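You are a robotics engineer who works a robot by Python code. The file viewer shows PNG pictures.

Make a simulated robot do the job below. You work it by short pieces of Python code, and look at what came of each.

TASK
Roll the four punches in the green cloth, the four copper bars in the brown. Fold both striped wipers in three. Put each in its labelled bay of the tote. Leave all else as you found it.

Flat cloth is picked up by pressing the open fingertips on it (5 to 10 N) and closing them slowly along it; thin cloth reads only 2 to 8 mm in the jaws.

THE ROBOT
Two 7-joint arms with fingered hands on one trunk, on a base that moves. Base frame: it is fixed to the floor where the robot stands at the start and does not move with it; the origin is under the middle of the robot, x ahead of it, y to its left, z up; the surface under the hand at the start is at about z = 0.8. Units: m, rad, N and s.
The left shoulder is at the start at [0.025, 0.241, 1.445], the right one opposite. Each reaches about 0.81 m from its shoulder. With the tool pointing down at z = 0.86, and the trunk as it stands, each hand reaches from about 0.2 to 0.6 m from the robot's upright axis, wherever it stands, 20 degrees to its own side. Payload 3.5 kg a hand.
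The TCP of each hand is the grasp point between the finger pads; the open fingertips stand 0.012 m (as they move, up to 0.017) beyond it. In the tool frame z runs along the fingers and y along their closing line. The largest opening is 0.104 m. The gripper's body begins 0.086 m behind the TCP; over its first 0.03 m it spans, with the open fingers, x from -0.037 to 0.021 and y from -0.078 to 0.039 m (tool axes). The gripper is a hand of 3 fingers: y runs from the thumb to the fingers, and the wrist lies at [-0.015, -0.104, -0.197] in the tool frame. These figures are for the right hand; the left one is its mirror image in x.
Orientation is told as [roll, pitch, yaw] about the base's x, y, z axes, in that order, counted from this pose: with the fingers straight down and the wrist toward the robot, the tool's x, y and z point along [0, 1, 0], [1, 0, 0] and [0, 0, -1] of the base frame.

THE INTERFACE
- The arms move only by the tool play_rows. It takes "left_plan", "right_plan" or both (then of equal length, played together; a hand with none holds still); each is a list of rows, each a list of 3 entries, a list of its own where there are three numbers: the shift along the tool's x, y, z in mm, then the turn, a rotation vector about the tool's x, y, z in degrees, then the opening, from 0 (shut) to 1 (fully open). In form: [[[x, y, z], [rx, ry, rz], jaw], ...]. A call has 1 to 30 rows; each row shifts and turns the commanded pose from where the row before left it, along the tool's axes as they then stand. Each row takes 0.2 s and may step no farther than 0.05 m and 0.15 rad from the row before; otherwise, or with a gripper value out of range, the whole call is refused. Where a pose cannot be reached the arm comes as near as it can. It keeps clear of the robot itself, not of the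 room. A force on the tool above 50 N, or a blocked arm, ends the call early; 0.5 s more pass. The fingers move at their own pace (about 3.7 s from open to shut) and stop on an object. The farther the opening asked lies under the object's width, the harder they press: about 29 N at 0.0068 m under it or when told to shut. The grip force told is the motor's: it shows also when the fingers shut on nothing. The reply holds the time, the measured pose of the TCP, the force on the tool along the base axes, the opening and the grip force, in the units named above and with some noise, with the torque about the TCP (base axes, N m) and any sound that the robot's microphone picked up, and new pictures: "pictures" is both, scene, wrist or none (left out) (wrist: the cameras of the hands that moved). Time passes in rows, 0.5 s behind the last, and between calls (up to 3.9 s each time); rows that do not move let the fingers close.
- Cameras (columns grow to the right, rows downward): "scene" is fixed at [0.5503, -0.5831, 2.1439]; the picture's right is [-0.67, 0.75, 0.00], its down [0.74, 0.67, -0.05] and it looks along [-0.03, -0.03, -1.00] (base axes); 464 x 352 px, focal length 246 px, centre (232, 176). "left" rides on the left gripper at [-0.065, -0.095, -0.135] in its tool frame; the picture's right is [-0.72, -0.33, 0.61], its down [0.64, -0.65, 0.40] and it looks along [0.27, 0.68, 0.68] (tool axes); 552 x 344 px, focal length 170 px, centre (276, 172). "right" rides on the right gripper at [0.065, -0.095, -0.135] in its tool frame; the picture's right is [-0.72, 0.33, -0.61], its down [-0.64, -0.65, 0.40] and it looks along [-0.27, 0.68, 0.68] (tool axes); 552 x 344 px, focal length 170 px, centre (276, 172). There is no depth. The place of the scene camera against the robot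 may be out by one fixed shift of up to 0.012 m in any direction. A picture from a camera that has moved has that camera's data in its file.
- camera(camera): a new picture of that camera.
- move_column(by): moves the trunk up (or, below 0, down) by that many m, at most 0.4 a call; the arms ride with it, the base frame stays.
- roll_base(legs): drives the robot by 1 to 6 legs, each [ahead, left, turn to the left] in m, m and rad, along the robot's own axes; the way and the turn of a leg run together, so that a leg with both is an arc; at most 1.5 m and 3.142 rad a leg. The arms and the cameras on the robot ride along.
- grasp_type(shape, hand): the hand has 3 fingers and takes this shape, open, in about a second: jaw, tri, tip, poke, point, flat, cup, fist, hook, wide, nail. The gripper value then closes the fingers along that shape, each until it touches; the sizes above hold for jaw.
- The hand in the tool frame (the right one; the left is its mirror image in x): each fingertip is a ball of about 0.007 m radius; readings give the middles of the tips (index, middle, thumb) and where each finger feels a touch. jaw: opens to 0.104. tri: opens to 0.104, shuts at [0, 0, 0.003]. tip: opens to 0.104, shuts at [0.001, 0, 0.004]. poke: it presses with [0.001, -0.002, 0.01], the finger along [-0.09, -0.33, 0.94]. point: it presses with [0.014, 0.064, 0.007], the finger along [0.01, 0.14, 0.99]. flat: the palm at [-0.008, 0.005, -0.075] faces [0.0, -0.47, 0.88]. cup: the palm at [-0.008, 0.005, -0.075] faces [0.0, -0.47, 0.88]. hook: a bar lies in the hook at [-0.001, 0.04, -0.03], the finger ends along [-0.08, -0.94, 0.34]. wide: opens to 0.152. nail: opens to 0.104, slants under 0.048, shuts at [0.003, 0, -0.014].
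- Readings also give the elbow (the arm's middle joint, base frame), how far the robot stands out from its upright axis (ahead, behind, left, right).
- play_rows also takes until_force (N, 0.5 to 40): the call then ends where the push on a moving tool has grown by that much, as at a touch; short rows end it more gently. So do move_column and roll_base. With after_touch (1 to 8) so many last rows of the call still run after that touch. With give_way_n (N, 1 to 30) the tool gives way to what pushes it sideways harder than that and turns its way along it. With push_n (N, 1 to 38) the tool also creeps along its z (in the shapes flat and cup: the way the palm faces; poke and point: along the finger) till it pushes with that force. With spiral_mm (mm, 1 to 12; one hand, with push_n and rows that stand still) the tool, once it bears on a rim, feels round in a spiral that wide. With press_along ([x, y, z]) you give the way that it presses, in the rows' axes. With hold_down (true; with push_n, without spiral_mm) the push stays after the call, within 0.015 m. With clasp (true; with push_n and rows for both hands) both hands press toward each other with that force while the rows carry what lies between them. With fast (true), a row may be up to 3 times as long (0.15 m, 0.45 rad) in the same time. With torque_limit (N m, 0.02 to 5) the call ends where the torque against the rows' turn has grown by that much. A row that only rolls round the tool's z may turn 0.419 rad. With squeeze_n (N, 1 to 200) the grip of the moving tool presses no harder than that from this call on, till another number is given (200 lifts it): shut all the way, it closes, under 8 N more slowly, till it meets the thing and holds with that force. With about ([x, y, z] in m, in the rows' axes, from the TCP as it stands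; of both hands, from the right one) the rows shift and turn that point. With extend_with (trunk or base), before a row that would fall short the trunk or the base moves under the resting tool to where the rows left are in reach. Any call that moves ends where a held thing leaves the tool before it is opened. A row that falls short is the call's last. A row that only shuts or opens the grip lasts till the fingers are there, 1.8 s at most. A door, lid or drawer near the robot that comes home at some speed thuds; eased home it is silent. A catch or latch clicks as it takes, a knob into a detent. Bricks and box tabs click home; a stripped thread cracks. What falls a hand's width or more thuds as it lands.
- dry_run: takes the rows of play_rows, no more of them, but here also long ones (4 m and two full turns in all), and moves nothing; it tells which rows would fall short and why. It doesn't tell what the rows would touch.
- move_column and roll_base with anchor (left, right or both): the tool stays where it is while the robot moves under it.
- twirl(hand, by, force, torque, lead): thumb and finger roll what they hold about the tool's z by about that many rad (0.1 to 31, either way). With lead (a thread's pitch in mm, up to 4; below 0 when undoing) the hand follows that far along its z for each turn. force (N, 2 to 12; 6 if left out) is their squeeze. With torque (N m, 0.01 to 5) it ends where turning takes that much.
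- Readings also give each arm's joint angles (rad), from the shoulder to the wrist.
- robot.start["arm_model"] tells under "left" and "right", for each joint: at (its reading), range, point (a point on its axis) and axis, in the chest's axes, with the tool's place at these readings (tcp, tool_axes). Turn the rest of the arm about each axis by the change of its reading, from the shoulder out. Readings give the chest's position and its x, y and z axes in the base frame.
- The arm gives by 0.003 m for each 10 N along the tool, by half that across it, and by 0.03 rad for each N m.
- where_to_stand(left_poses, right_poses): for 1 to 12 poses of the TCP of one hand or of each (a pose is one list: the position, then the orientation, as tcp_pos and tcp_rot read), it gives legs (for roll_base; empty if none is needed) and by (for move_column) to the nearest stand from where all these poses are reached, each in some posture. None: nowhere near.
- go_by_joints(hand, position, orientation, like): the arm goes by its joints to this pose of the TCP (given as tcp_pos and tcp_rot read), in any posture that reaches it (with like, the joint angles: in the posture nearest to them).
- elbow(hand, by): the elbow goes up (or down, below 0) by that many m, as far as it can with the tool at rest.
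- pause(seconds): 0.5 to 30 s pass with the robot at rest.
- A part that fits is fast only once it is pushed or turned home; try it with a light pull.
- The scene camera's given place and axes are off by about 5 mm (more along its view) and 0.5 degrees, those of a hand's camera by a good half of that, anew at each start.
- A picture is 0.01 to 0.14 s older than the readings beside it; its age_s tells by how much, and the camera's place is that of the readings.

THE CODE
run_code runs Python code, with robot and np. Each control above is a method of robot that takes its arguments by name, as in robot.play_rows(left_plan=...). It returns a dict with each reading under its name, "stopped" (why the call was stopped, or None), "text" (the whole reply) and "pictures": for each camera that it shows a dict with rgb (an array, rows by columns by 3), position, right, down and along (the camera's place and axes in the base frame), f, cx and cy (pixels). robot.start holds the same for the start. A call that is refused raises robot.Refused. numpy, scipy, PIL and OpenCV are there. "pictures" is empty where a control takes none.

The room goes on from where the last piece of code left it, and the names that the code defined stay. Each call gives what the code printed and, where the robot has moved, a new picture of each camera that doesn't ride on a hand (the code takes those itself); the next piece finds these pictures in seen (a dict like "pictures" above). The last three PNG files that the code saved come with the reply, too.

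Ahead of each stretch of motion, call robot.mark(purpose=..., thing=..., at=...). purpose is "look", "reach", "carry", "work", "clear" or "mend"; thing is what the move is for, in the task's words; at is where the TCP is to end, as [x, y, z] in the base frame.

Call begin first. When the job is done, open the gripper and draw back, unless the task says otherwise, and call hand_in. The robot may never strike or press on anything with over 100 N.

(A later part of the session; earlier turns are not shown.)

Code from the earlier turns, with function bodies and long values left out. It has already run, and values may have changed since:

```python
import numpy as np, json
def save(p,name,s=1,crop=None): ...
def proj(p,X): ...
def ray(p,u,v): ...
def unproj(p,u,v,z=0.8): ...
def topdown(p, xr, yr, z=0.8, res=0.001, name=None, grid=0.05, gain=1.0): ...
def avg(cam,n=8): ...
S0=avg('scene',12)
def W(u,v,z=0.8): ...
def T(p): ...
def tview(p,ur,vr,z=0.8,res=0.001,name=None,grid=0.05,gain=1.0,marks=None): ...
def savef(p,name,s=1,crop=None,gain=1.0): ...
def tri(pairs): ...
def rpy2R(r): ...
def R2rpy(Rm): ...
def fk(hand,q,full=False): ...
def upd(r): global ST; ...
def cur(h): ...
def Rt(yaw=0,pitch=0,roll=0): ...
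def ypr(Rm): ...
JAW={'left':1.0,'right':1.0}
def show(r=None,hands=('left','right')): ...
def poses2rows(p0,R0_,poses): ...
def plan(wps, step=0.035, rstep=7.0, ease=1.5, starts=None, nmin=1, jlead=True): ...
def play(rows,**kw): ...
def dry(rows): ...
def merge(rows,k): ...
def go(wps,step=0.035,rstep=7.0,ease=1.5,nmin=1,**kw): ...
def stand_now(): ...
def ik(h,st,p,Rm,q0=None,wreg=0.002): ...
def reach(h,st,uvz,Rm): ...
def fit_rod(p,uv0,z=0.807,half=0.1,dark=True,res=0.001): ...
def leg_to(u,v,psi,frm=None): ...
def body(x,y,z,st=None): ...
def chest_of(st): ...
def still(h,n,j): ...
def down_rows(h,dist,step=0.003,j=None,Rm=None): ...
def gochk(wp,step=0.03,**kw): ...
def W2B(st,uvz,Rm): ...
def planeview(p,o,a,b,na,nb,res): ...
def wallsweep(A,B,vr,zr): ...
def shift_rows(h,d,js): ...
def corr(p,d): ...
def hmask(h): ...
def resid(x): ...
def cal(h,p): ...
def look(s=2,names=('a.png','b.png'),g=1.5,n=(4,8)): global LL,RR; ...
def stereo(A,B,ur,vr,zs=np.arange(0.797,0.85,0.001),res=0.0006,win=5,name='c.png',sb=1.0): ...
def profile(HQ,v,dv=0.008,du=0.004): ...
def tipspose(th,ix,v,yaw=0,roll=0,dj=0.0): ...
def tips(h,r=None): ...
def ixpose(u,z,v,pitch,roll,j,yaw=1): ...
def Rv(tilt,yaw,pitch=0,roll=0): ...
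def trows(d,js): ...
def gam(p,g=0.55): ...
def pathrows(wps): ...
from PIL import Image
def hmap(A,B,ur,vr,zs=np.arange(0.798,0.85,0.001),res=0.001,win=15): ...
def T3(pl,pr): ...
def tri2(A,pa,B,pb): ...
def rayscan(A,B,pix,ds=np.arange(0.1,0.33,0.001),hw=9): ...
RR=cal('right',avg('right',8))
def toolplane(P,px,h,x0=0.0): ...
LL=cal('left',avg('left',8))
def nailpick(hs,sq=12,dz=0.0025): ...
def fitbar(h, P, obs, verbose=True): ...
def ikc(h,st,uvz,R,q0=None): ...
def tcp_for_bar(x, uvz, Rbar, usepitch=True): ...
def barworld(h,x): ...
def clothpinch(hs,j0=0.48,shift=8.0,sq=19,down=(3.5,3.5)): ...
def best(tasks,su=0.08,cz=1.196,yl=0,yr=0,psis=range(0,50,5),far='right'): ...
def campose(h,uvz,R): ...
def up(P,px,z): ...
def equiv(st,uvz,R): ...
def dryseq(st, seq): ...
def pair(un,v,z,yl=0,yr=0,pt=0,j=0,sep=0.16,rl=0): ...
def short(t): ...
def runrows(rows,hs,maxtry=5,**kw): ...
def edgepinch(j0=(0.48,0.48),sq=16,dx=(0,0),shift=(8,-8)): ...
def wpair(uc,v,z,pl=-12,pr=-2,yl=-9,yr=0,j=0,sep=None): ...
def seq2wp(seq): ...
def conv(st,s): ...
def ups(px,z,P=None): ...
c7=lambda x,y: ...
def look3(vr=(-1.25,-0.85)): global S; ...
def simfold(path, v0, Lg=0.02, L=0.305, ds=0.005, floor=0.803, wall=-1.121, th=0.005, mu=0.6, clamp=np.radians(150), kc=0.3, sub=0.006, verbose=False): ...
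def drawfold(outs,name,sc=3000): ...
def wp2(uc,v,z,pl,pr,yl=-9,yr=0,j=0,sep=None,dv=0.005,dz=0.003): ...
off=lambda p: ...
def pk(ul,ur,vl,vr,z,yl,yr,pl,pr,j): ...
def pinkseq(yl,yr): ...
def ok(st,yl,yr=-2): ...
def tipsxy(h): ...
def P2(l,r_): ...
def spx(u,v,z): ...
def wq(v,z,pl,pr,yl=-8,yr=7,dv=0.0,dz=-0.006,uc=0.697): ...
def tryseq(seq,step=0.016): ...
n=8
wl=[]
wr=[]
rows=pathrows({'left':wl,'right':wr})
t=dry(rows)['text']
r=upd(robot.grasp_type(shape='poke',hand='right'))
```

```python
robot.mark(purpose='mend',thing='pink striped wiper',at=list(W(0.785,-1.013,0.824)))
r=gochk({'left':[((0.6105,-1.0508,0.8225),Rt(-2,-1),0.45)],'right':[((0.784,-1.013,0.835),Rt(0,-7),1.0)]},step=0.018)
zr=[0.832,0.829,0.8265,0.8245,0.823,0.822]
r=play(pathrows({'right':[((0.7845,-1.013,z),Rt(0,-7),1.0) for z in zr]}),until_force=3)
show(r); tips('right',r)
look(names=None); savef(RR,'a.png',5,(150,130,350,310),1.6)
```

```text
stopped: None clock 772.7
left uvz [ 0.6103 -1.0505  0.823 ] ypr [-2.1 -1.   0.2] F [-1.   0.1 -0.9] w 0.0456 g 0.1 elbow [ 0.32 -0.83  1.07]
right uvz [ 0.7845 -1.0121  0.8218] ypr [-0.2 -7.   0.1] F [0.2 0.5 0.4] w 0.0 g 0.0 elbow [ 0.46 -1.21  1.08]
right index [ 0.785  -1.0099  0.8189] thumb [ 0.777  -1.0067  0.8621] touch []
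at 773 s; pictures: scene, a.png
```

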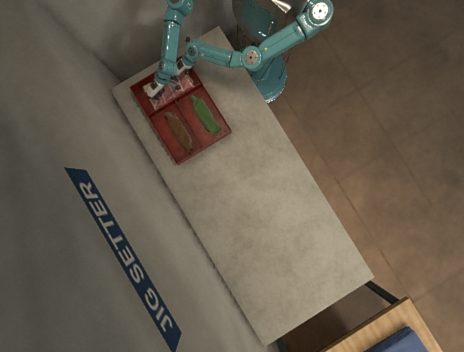

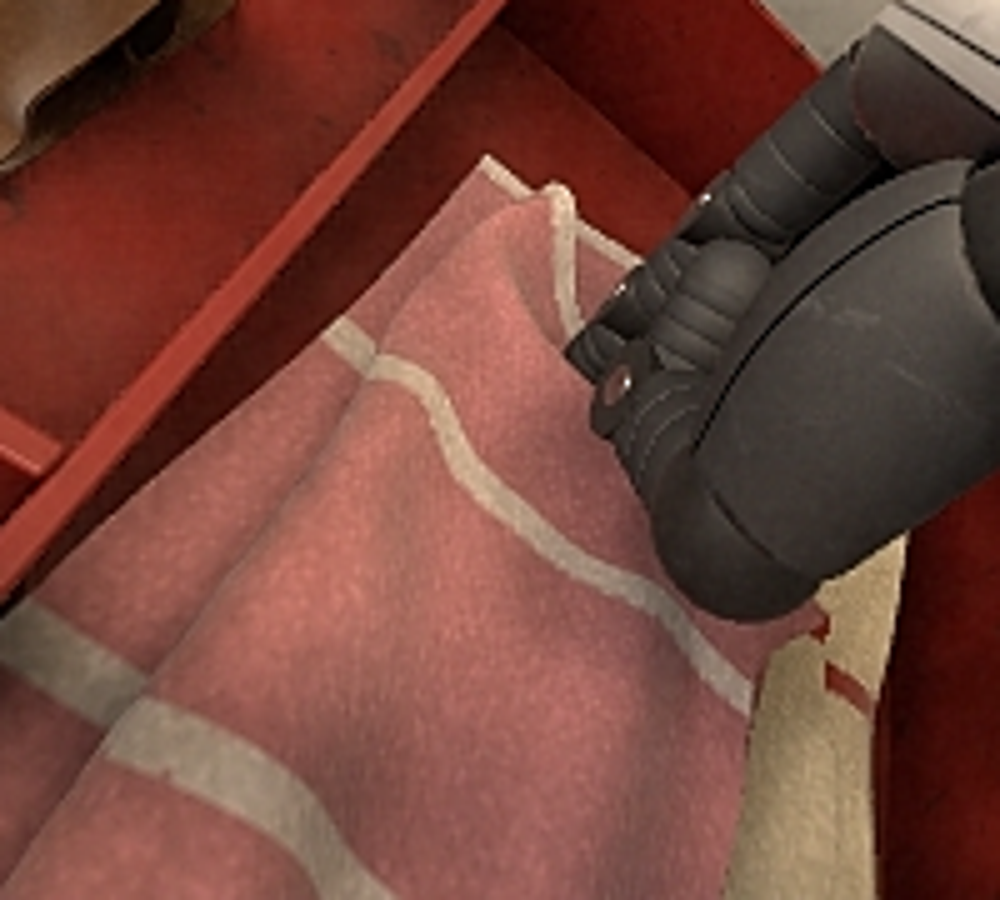

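```python
robot.mark(purpose='mend',thing='pink striped wiper',at=list(W(0.815,-1.024,0.82)))
st_=[(0.0,0.8208),(0.001,0.8202),(0.005,0.82),(0.011,0.82),(0.018,0.82),(0.025,0.82),(0.031,0.82)]
wr=[((0.7845+du,-1.0125-du*0.35,z),Rt(0,-7),1.0) for du,z in st_]
wl=[((0.6105,-1.0506,z),Rt(-2,-1),0.45) for z in (0.8215,0.8205,0.8203,0.8203,0.8203,0.8203,0.8203)]
rows=pathrows({'left':wl,'right':wr}); t=dry(rows)['text']; print(t.split('\n')[0])
if t.startswith('every'):
    r=play(rows,until_force=10); show(r); tips('right',r)
    look(names=None); savef(RR,'a.png',5,(130,130,350,340),1.6)
    tview(RR,(0.68,0.86),(-1.12,-0.94),z=0.82,res=0.0002,name='b.png',gain=1.6,grid=0.02)
    savef(LL,'c.png',7,(215,90,375,330),2.3)
```

```text
every row is in reach
stopped: None clock 775.8
left uvz [ 0.6105 -1.0507  0.8203] ypr [-1.7 -1.2 -0.1] F [-1.2  0.7  3. ] w 0.0475 g 0.1 elbow [ 0.32 -0.83  1.07]
right uvz [ 0.8158 -1.0243  0.8205] ypr [ 0.3 -7.   0.2] F [0.  1.3 0.4] w 0.0 g 0.0 elbow [ 0.45 -1.16  1.09]
right index [ 0.8164 -1.0221  0.8176] thumb [ 0.8084 -1.0191  0.8608] touch []
at 776 s; pictures: scene, a.png, b.png, c.png
```

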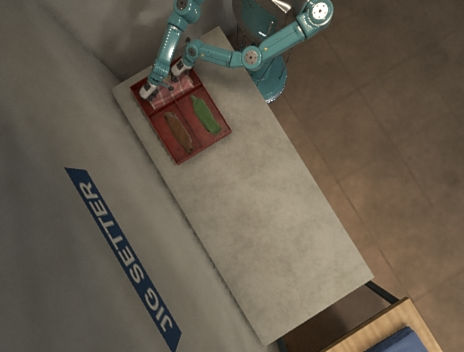

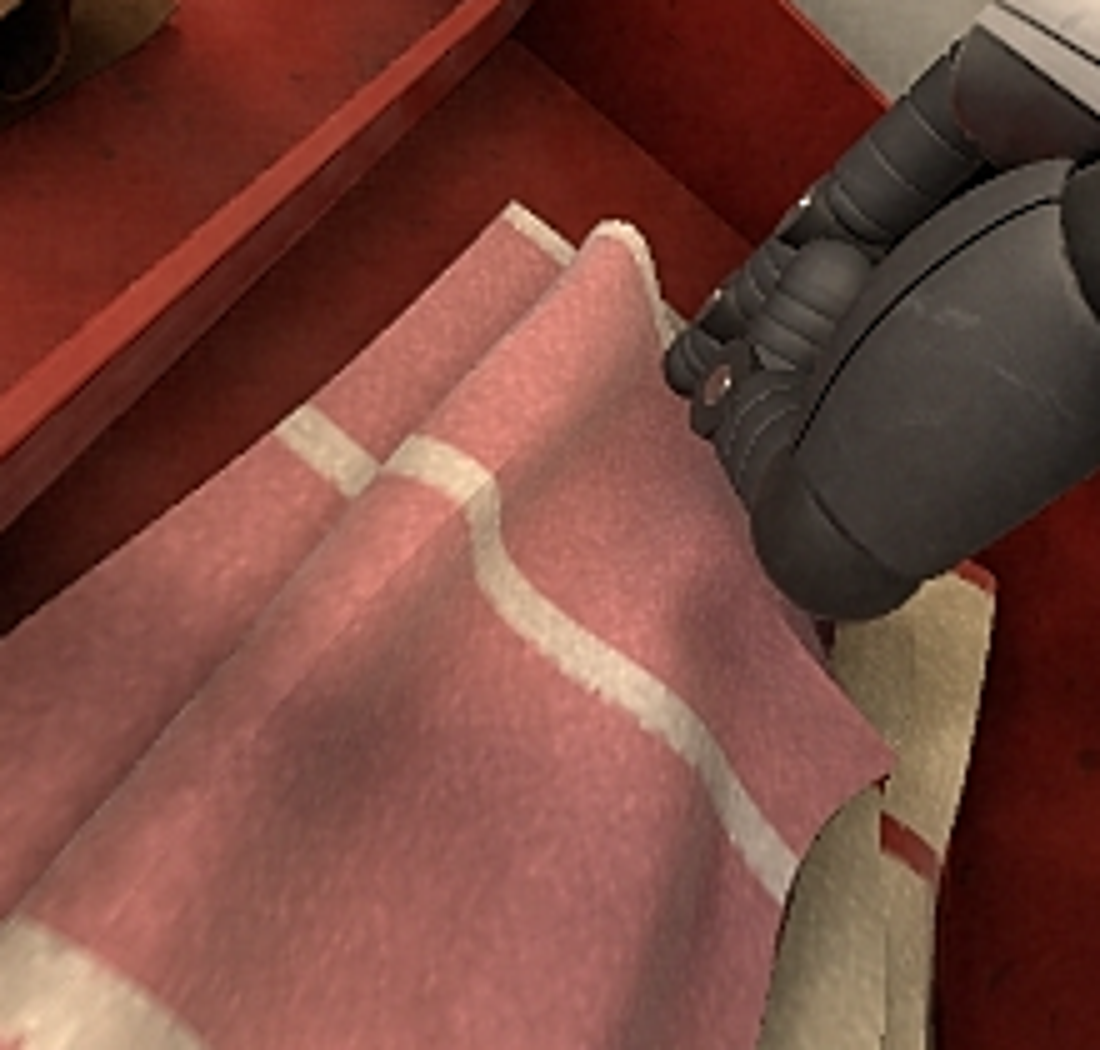

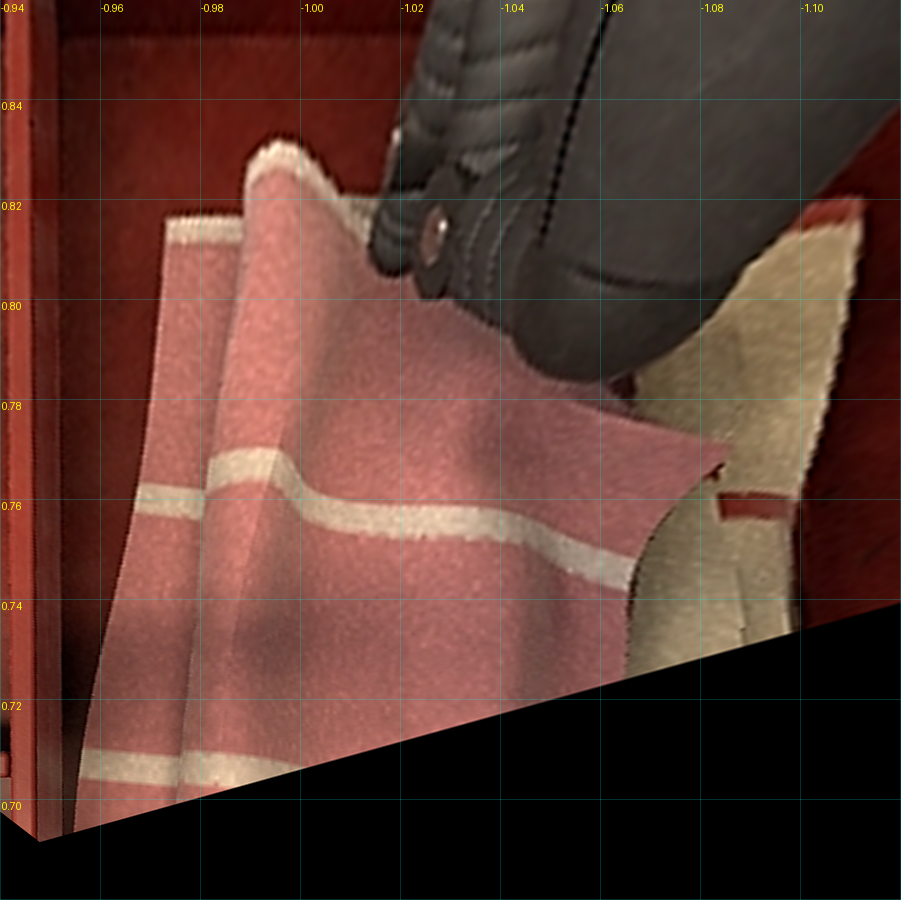

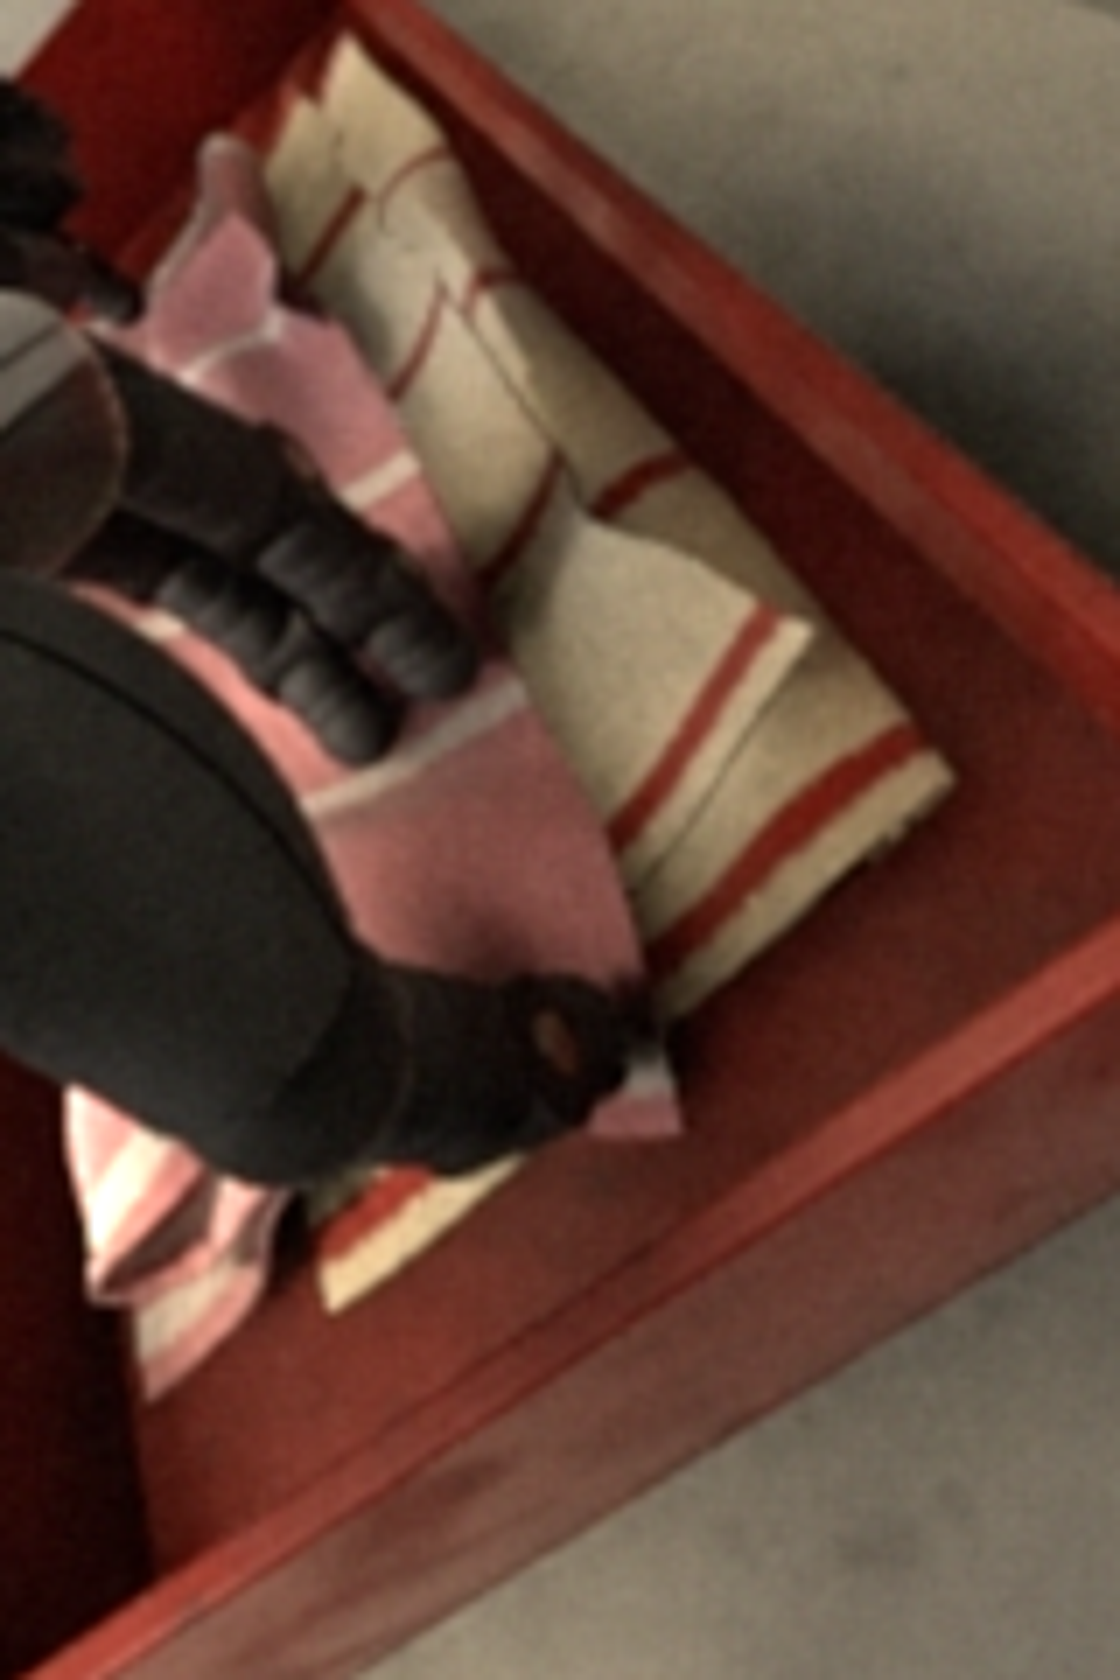

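```python
robot.mark(purpose='mend',thing='pink striped wiper',at=list(W(0.80,-1.05,0.862)))
r=gochk({'right':[((0.815,-1.026,0.84),Rt(0,-7),1.0),((0.803,-1.05,0.865),Rt(0,-7),1.0)]},step=0.018)
show(r)
look(names=None); savef(RR,'a.png',5,(130,150,330,330),1.6)
tview(RR,(0.68,0.86),(-1.12,-0.94),z=0.822,res=0.0002,name='b.png',gain=1.6,grid=0.02)
savef(LL,'c.png',10,(215,90,315,190),2.3)
```

```text
stopped: None clock 777.6
left uvz [ 0.6106 -1.0507  0.8207] ypr [-1.6 -1.2 -0.1] F [-1.4  0.   2.8] w 0.0459 g 0.0 elbow [ 0.32 -0.83  1.07]
right uvz [ 0.8027 -1.0496  0.8646] ypr [ 0.  -7.  -0.4] F [-0.4  1.1 -0.3] w 0.0 g 0.0 elbow [ 0.47 -1.25  1.1 ]
at 778 s; pictures: scene, a.png, b.png, c.png
```

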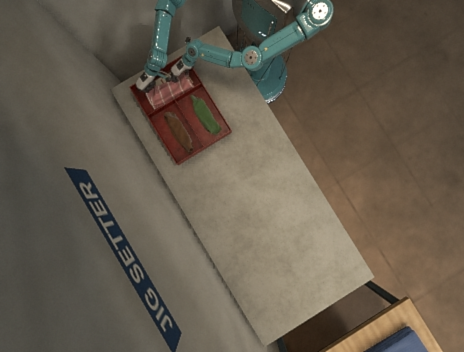

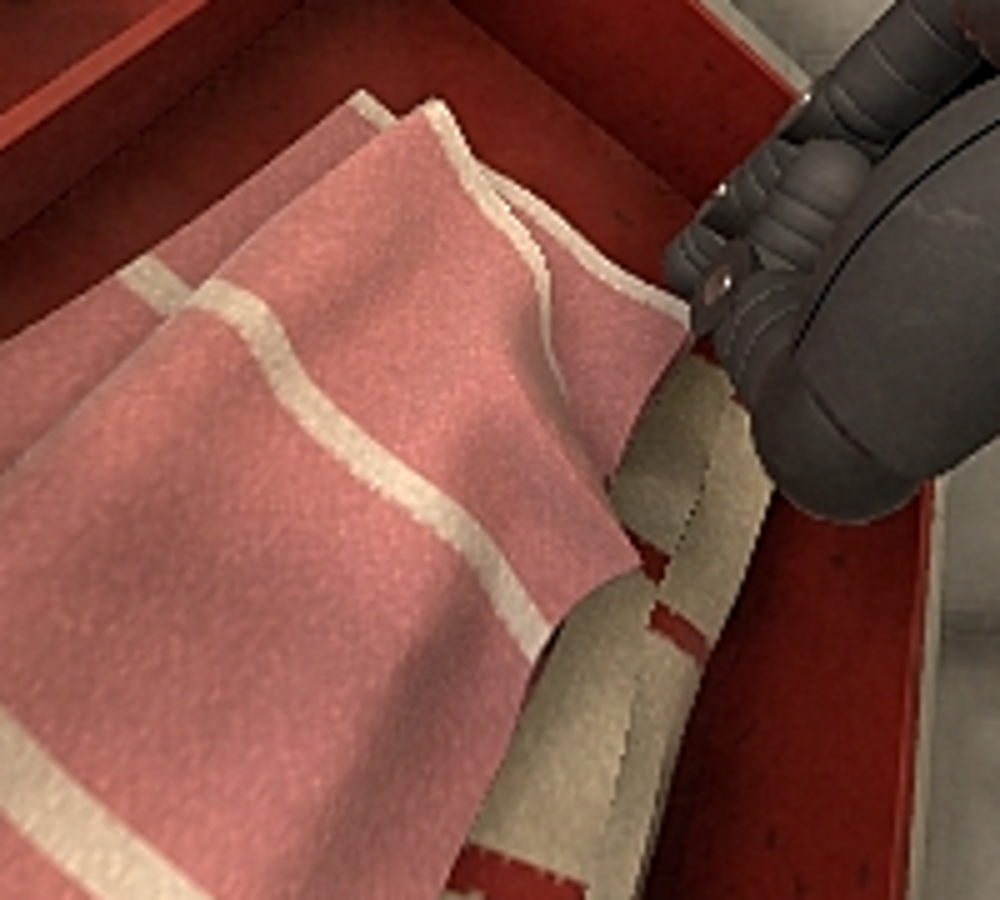

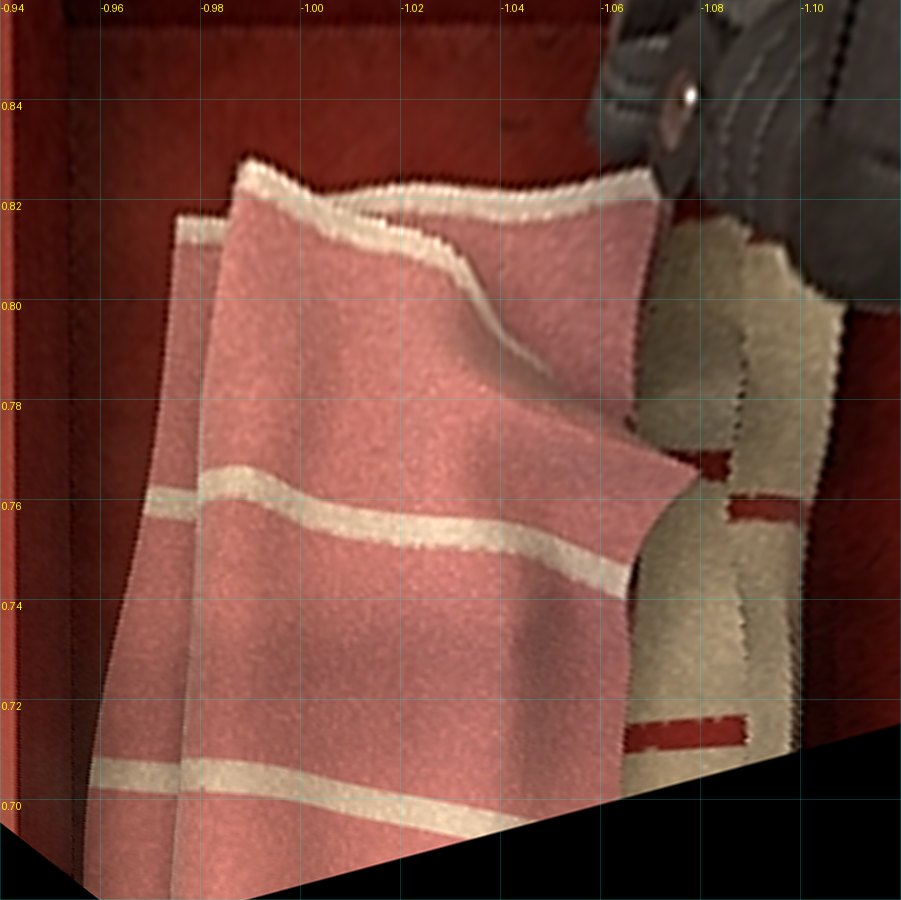

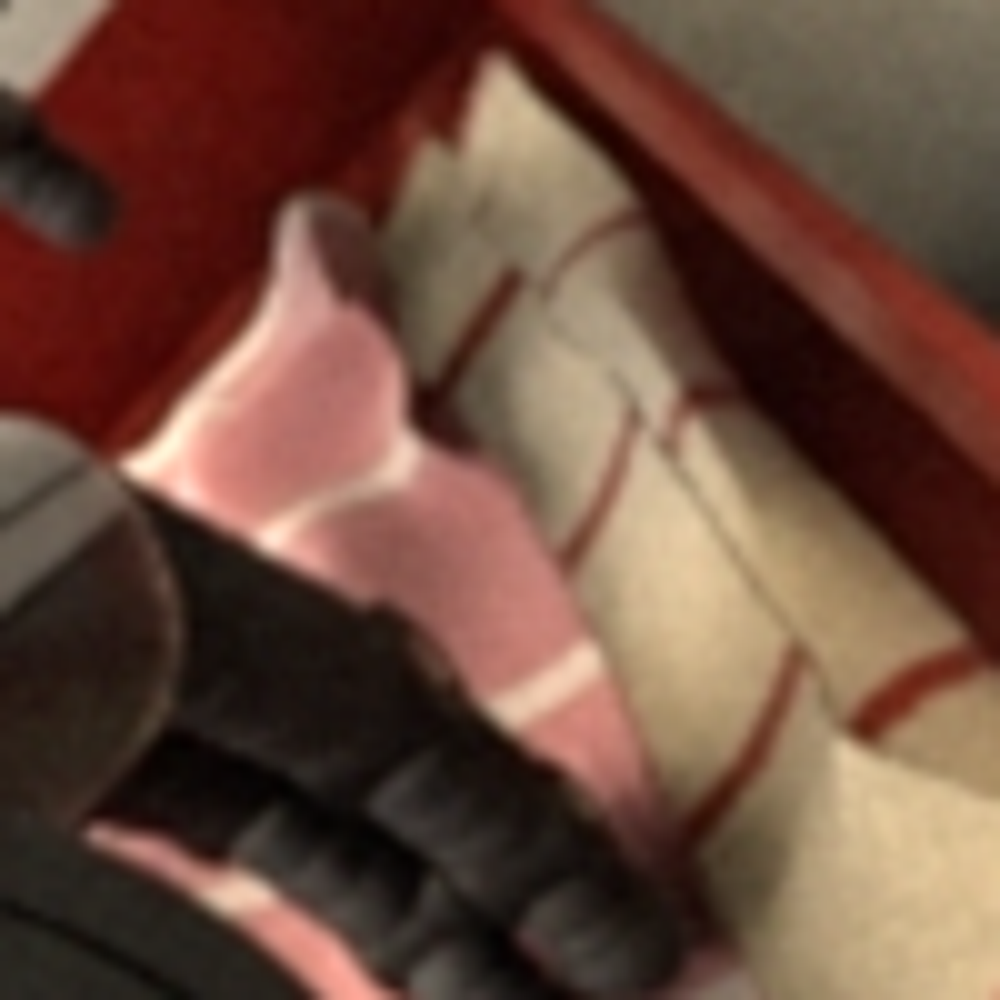

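```python
print('apex',tri2(RR,(130+640/5,150+568/5),LL,(215+355/10,90+307/10)))
print('stripe end',tri2(RR,(130+545/5,150+645/5),LL,(215+410/10,90+440/10)))
for p in [(540,262),(548,340),(567,395)]:
    print(p,[np.round(up(RR,((130+p[0]/5)*2,(150+p[1]/5)*2),z),3).tolist() for z in (0.818,0.825,0.832)])
print(np.round(T(RR['position']),3))
```

```text
apex (array([ 0.7583, -1.0715,  0.8364]), 0.0006)
stripe end (array([ 0.7432, -1.0647,  0.8232]), 0.0009)
(540, 262) [[0.812, -1.031, 0.818], [0.807, -1.029, 0.825], [0.802, -1.027, 0.832]]
(548, 340) [[0.797, -1.041, 0.818], [0.792, -1.039, 0.825], [0.788, -1.036, 0.832]]
(567, 395) [[0.789, -1.051, 0.818], [0.785, -1.048, 0.825], [0.78, -1.045, 0.832]]
[ 0.692 -0.985  0.981]
at 778 s; pictures: none, as the robot has not moved
```

```python
robot.mark(purpose='mend',thing='pink striped wiper',at=list(W(0.812,-1.054,0.8205)))
pts=[(0.795,-1.049,0.855),(0.787,-1.048,0.843),(0.783,-1.0475,0.832),(0.782,-1.0475,0.825),(0.782,-1.0475,0.8215),(0.784,-1.048,0.8205),(0.790,-1.049,0.8205),(0.797,-1.0505,0.8205),(0.805,-1.052,0.8205),(0.811,-1.053,0.8205)]
rows=pathrows({'right':[(p,Rt(0,-7),1.0) for p in pts]}); t=dry(rows)['text']; print(t.split('\n')[0])
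if t.startswith('every'):
    r=play(rows,until_force=10); show(r); tips('right',r)
    look(names=None); savef(RR,'a.png',5,(130,130,350,340),1.6)
    tview(RR,(0.68,0.86),(-1.12,-0.94),z=0.82,res=0.0002,name='b.png',gain=1.6,grid=0.02)
    savef(LL,'c.png',10,(215,90,315,190),2.3)
```

```text
every row is in reach
stopped: None clock 781.3
left uvz [ 0.6106 -1.0506  0.8206] ypr [-1.6 -1.1 -0.1] F [-1.5 -0.   2.4] w 0.0467 g 0.0 elbow [ 0.32 -0.83  1.07]
right uvz [ 0.8108 -1.0531  0.8209] ypr [-0.1 -7.1  0.1] F [-1.2  0.8  0.8] w 0.0 g 0.0 elbow [ 0.46 -1.22  1.08]
right index [ 0.8091 -1.0495  0.8184] thumb [ 0.8033 -1.0478  0.8612] touch []
at 781 s; pictures: scene, a.png, b.png, c.png
```

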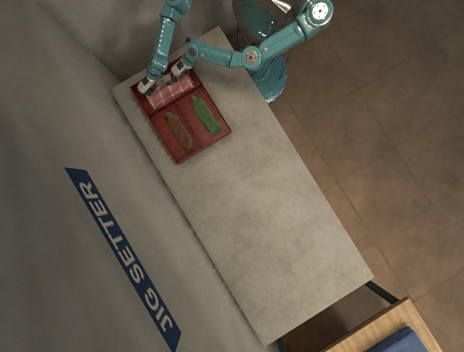

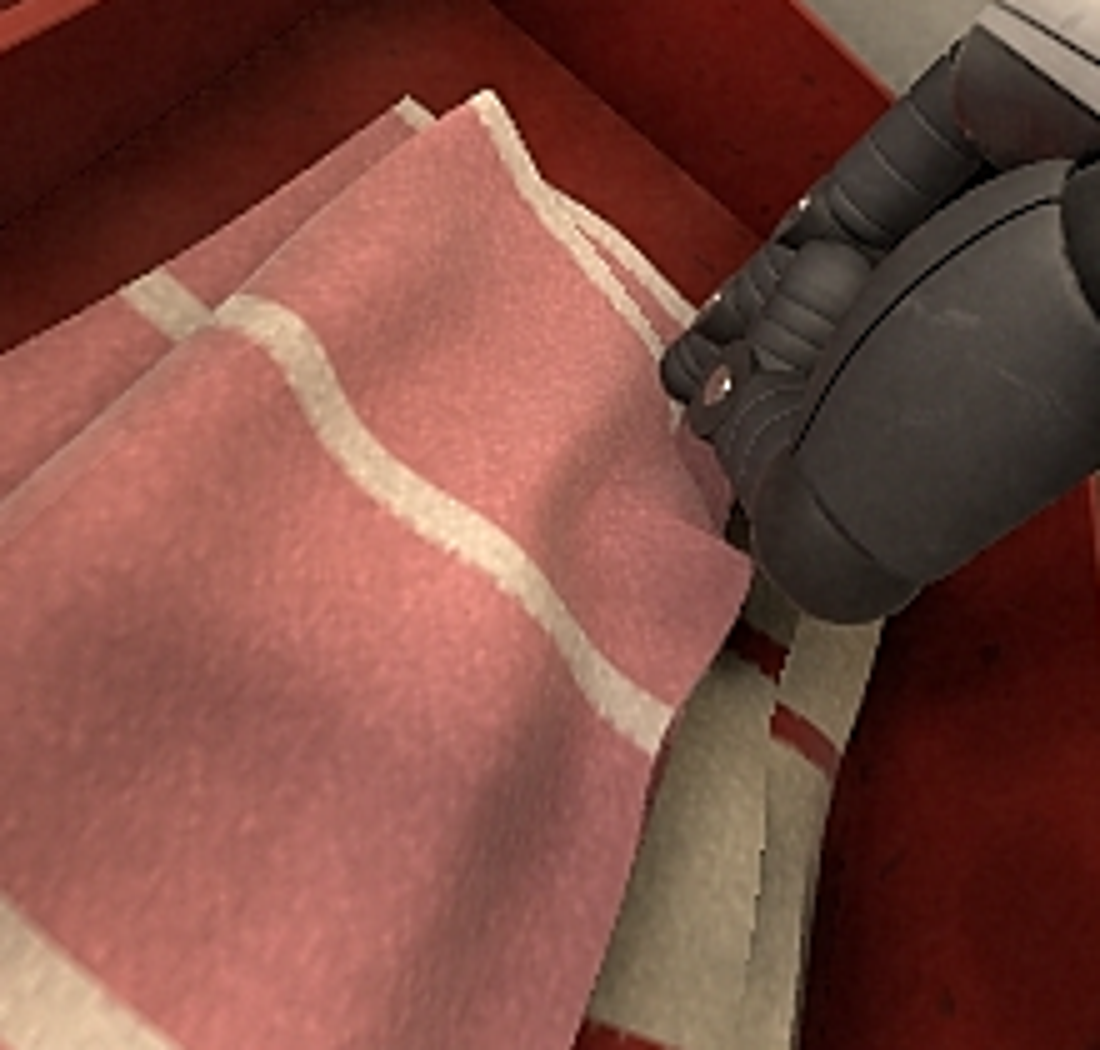

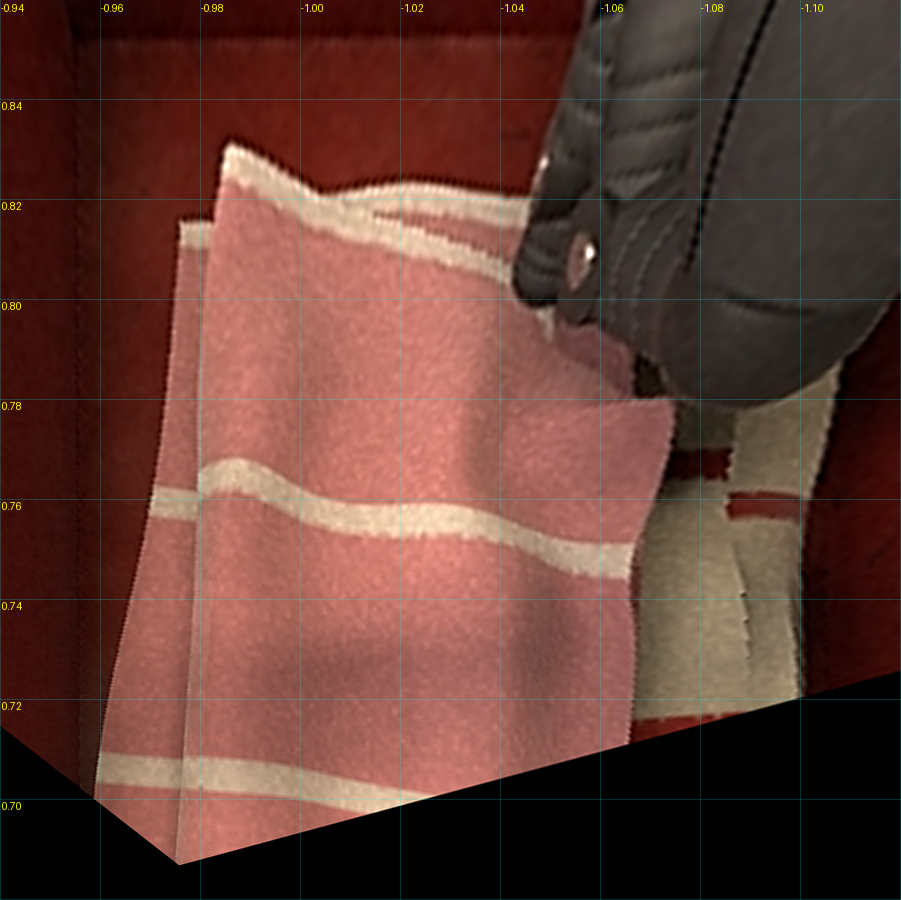

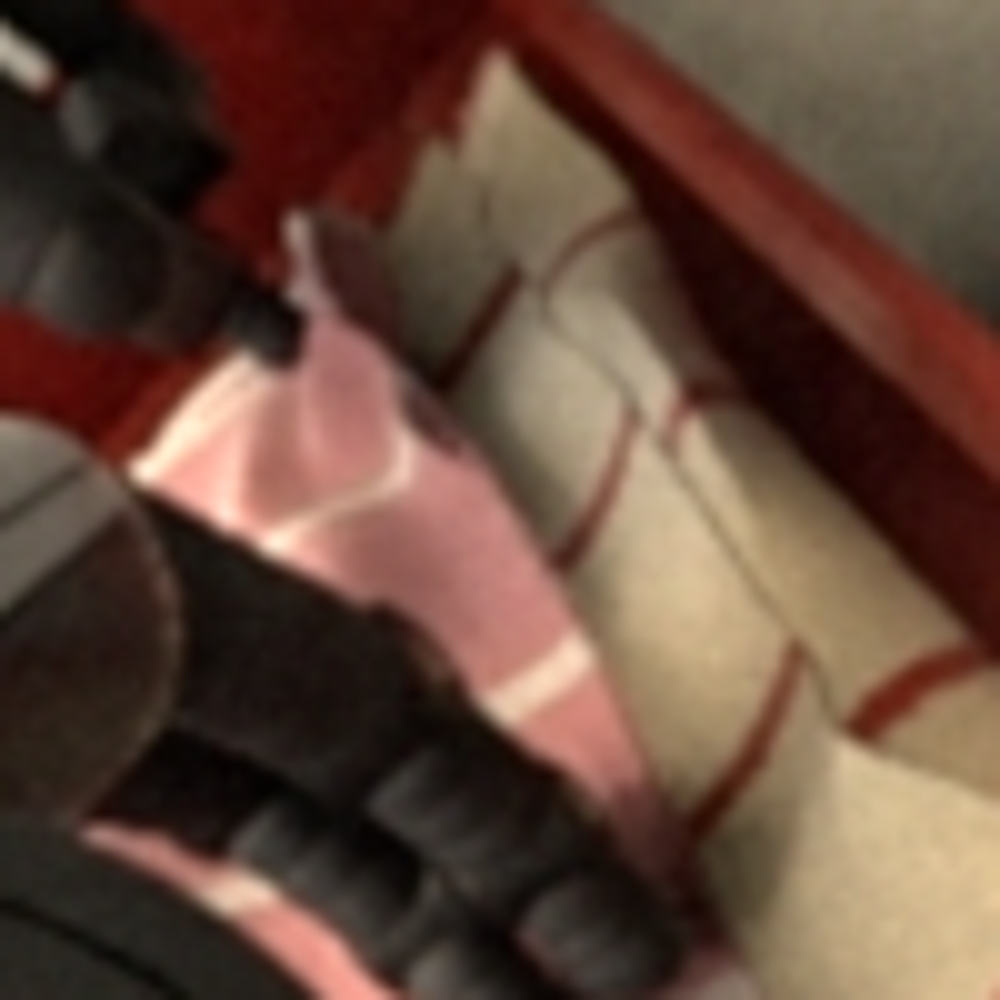

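```python
robot.mark(purpose='clear',thing='pink striped wiper',at=list(W(0.79,-1.06,0.92)))
r=gochk({'left':[((0.6115,-1.0506,0.85),Rt(-2,-2),0.45),((0.612,-1.045,0.92),Rt(-4,-6),0.45)],'right':[((0.811,-1.053,0.85),Rt(0,-7),1.0),((0.795,-1.06,0.92),Rt(0,-8),1.0)]},step=0.025)
show(r)
look(names=None)
tview(RR,(0.64,0.88),(-1.13,-0.93),z=0.822,res=0.00028,name='a.png',gain=1.5,grid=0.02)
tview(LL,(0.53,0.88),(-1.14,-0.93),z=0.820,res=0.0004,name='b.png',gain=2.2,grid=0.02)
savef(LL,'c.png',5,(240,100,480,344),2.2)
```

```text
stopped: None clock 783.1
left uvz [ 0.6121 -1.0454  0.9193] ypr [-4.3 -5.8  0. ] F [-1.7  0.1 -1.3] w 0.0467 g 0.0 elbow [ 0.33 -0.79  1.11]
right uvz [ 0.7952 -1.0607  0.9195] ypr [-0.2 -7.9 -0.2] F [ 0.3  1.3 -0.6] w 0.0 g 0.0 elbow [ 0.48 -1.28  1.13]
at 783 s; pictures: scene, a.png, b.png, c.png
```

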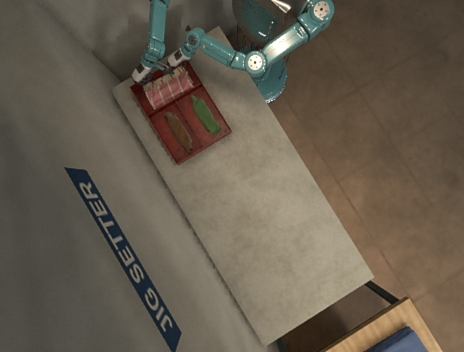

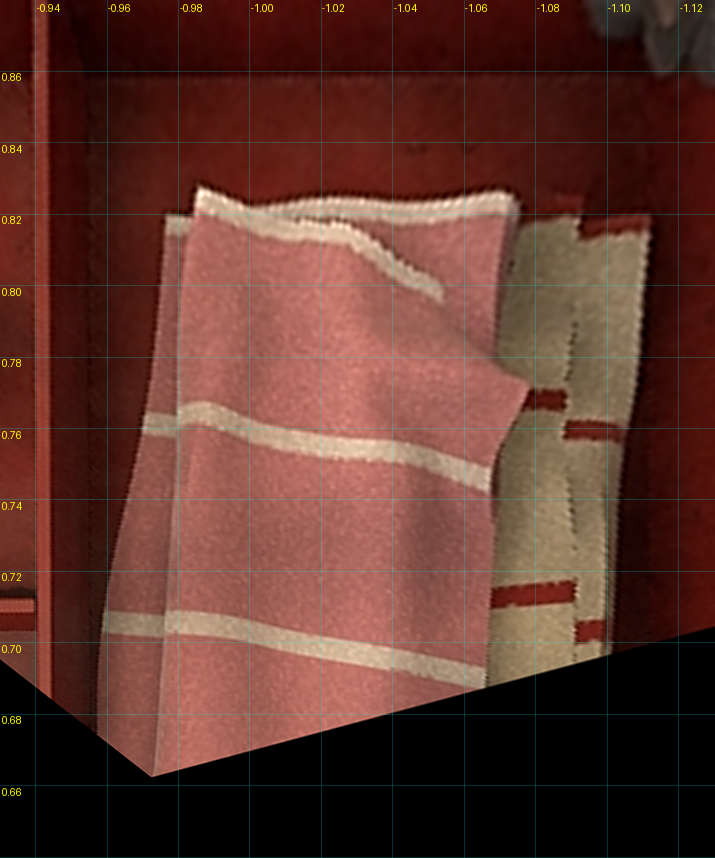

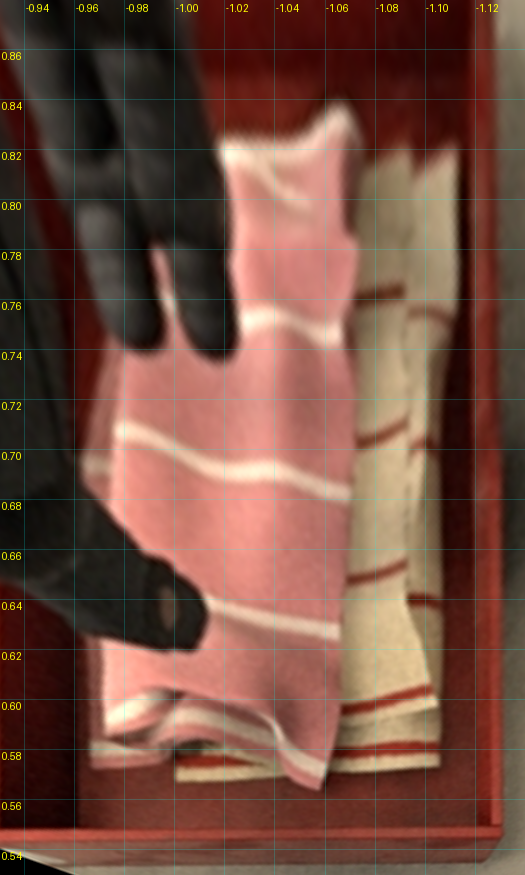

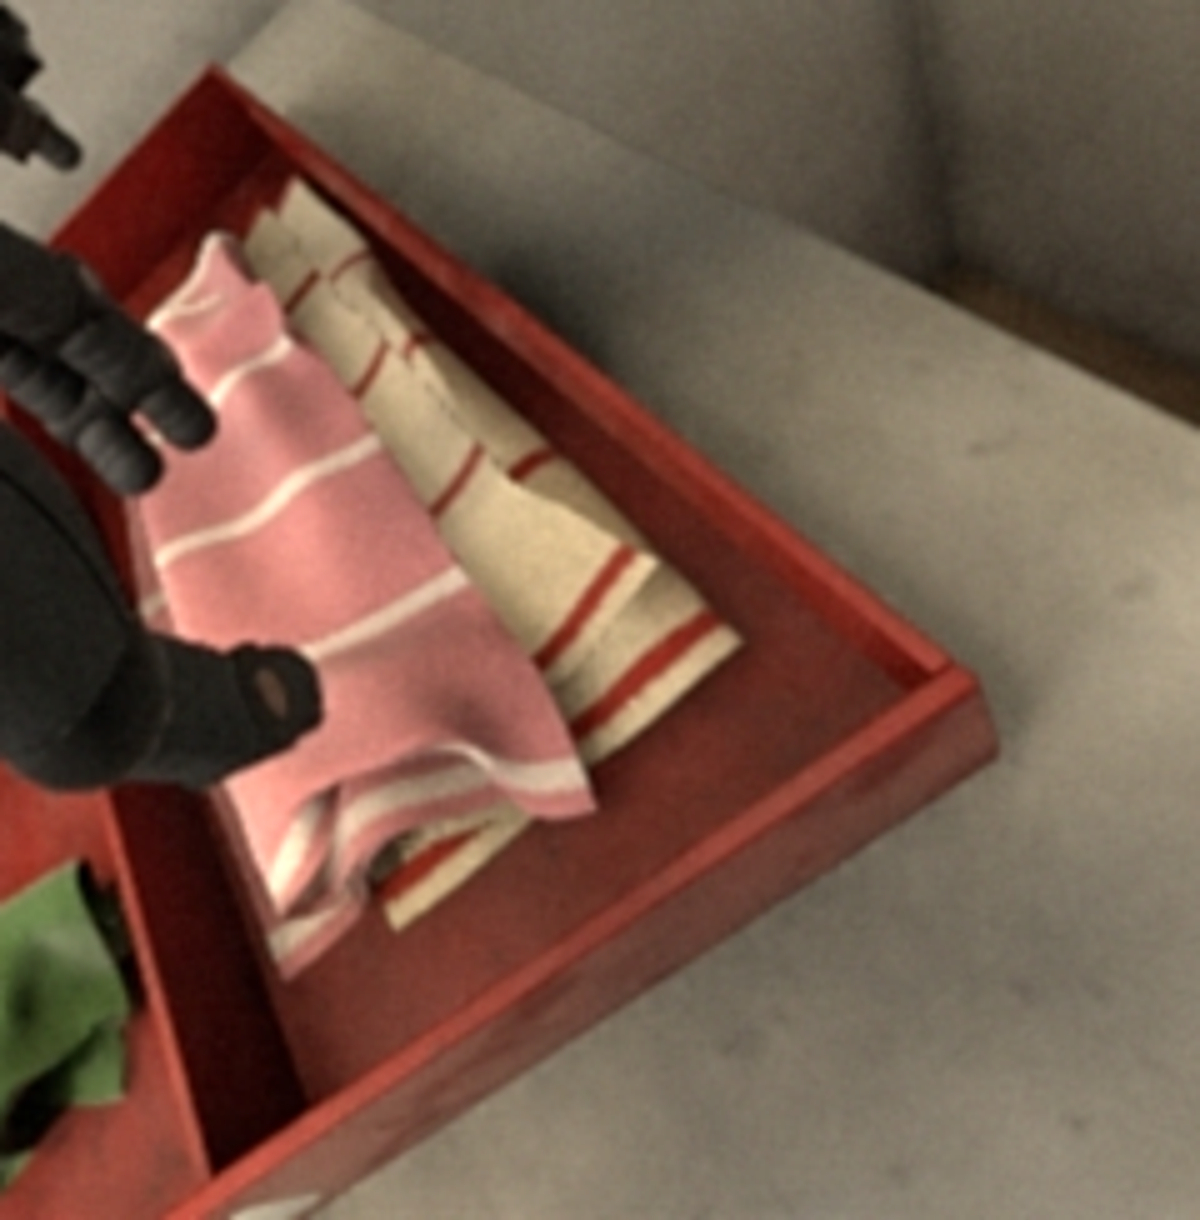

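```python
robot.mark(purpose='clear',thing='tote',at=list(W(0.60,-1.16,1.04)))
wp={'left':[((0.57,-0.99,0.98),Rt(-2,-12),0.8),((0.48,-0.88,1.03),Rt(5,-20),1.0)],'right':[((0.74,-1.10,0.99),Rt(2,-12),1.0),((0.58,-1.19,1.04),Rt(8,-20),1.0)]}
rows,_=plan(wp,step=0.03); t=dry(rows)['text']; print(t.split('\n')[0])
if t.startswith('every'):
    r=upd(robot.grasp_type(shape='jaw',hand='right')); JAW['right']=1.0
    r=gochk(wp,step=0.03,nmin=10); show(r)
    S=avg('scene',10)
    a=tview(S0,(0.2,1.05),(-1.3,0.5),z=0.81,res=0.0016,grid=0.1,gain=1.2); b=tview(S,(0.2,1.05),(-1.3,0.5),z=0.81,res=0.0016,grid=0.1,gain=1.2)
    Image.fromarray(np.vstack([a,b])).save('a.png')
    tview(S,(0.5,0.93),(-1.2,-0.6),z=0.82,res=0.0006,name='b.png',gain=1.4)
```

```text
every row is in reach
stopped: None clock 786.9
left uvz [ 0.4788 -0.8801  1.0288] ypr [  5.3 -20.2  -0.2] F [ 0.1  0.  -0.6] w 0.0991 g 0.2 elbow [ 0.27 -0.6   1.15]
right uvz [ 0.5803 -1.1907  1.0392] ypr [  8.2 -20.    0.3] F [ 1.2  1.1 -0.3] w 0.0983 g 0.0 elbow [ 0.36 -1.5   1.18]
at 787 s; pictures: scene, a.png, b.png
```

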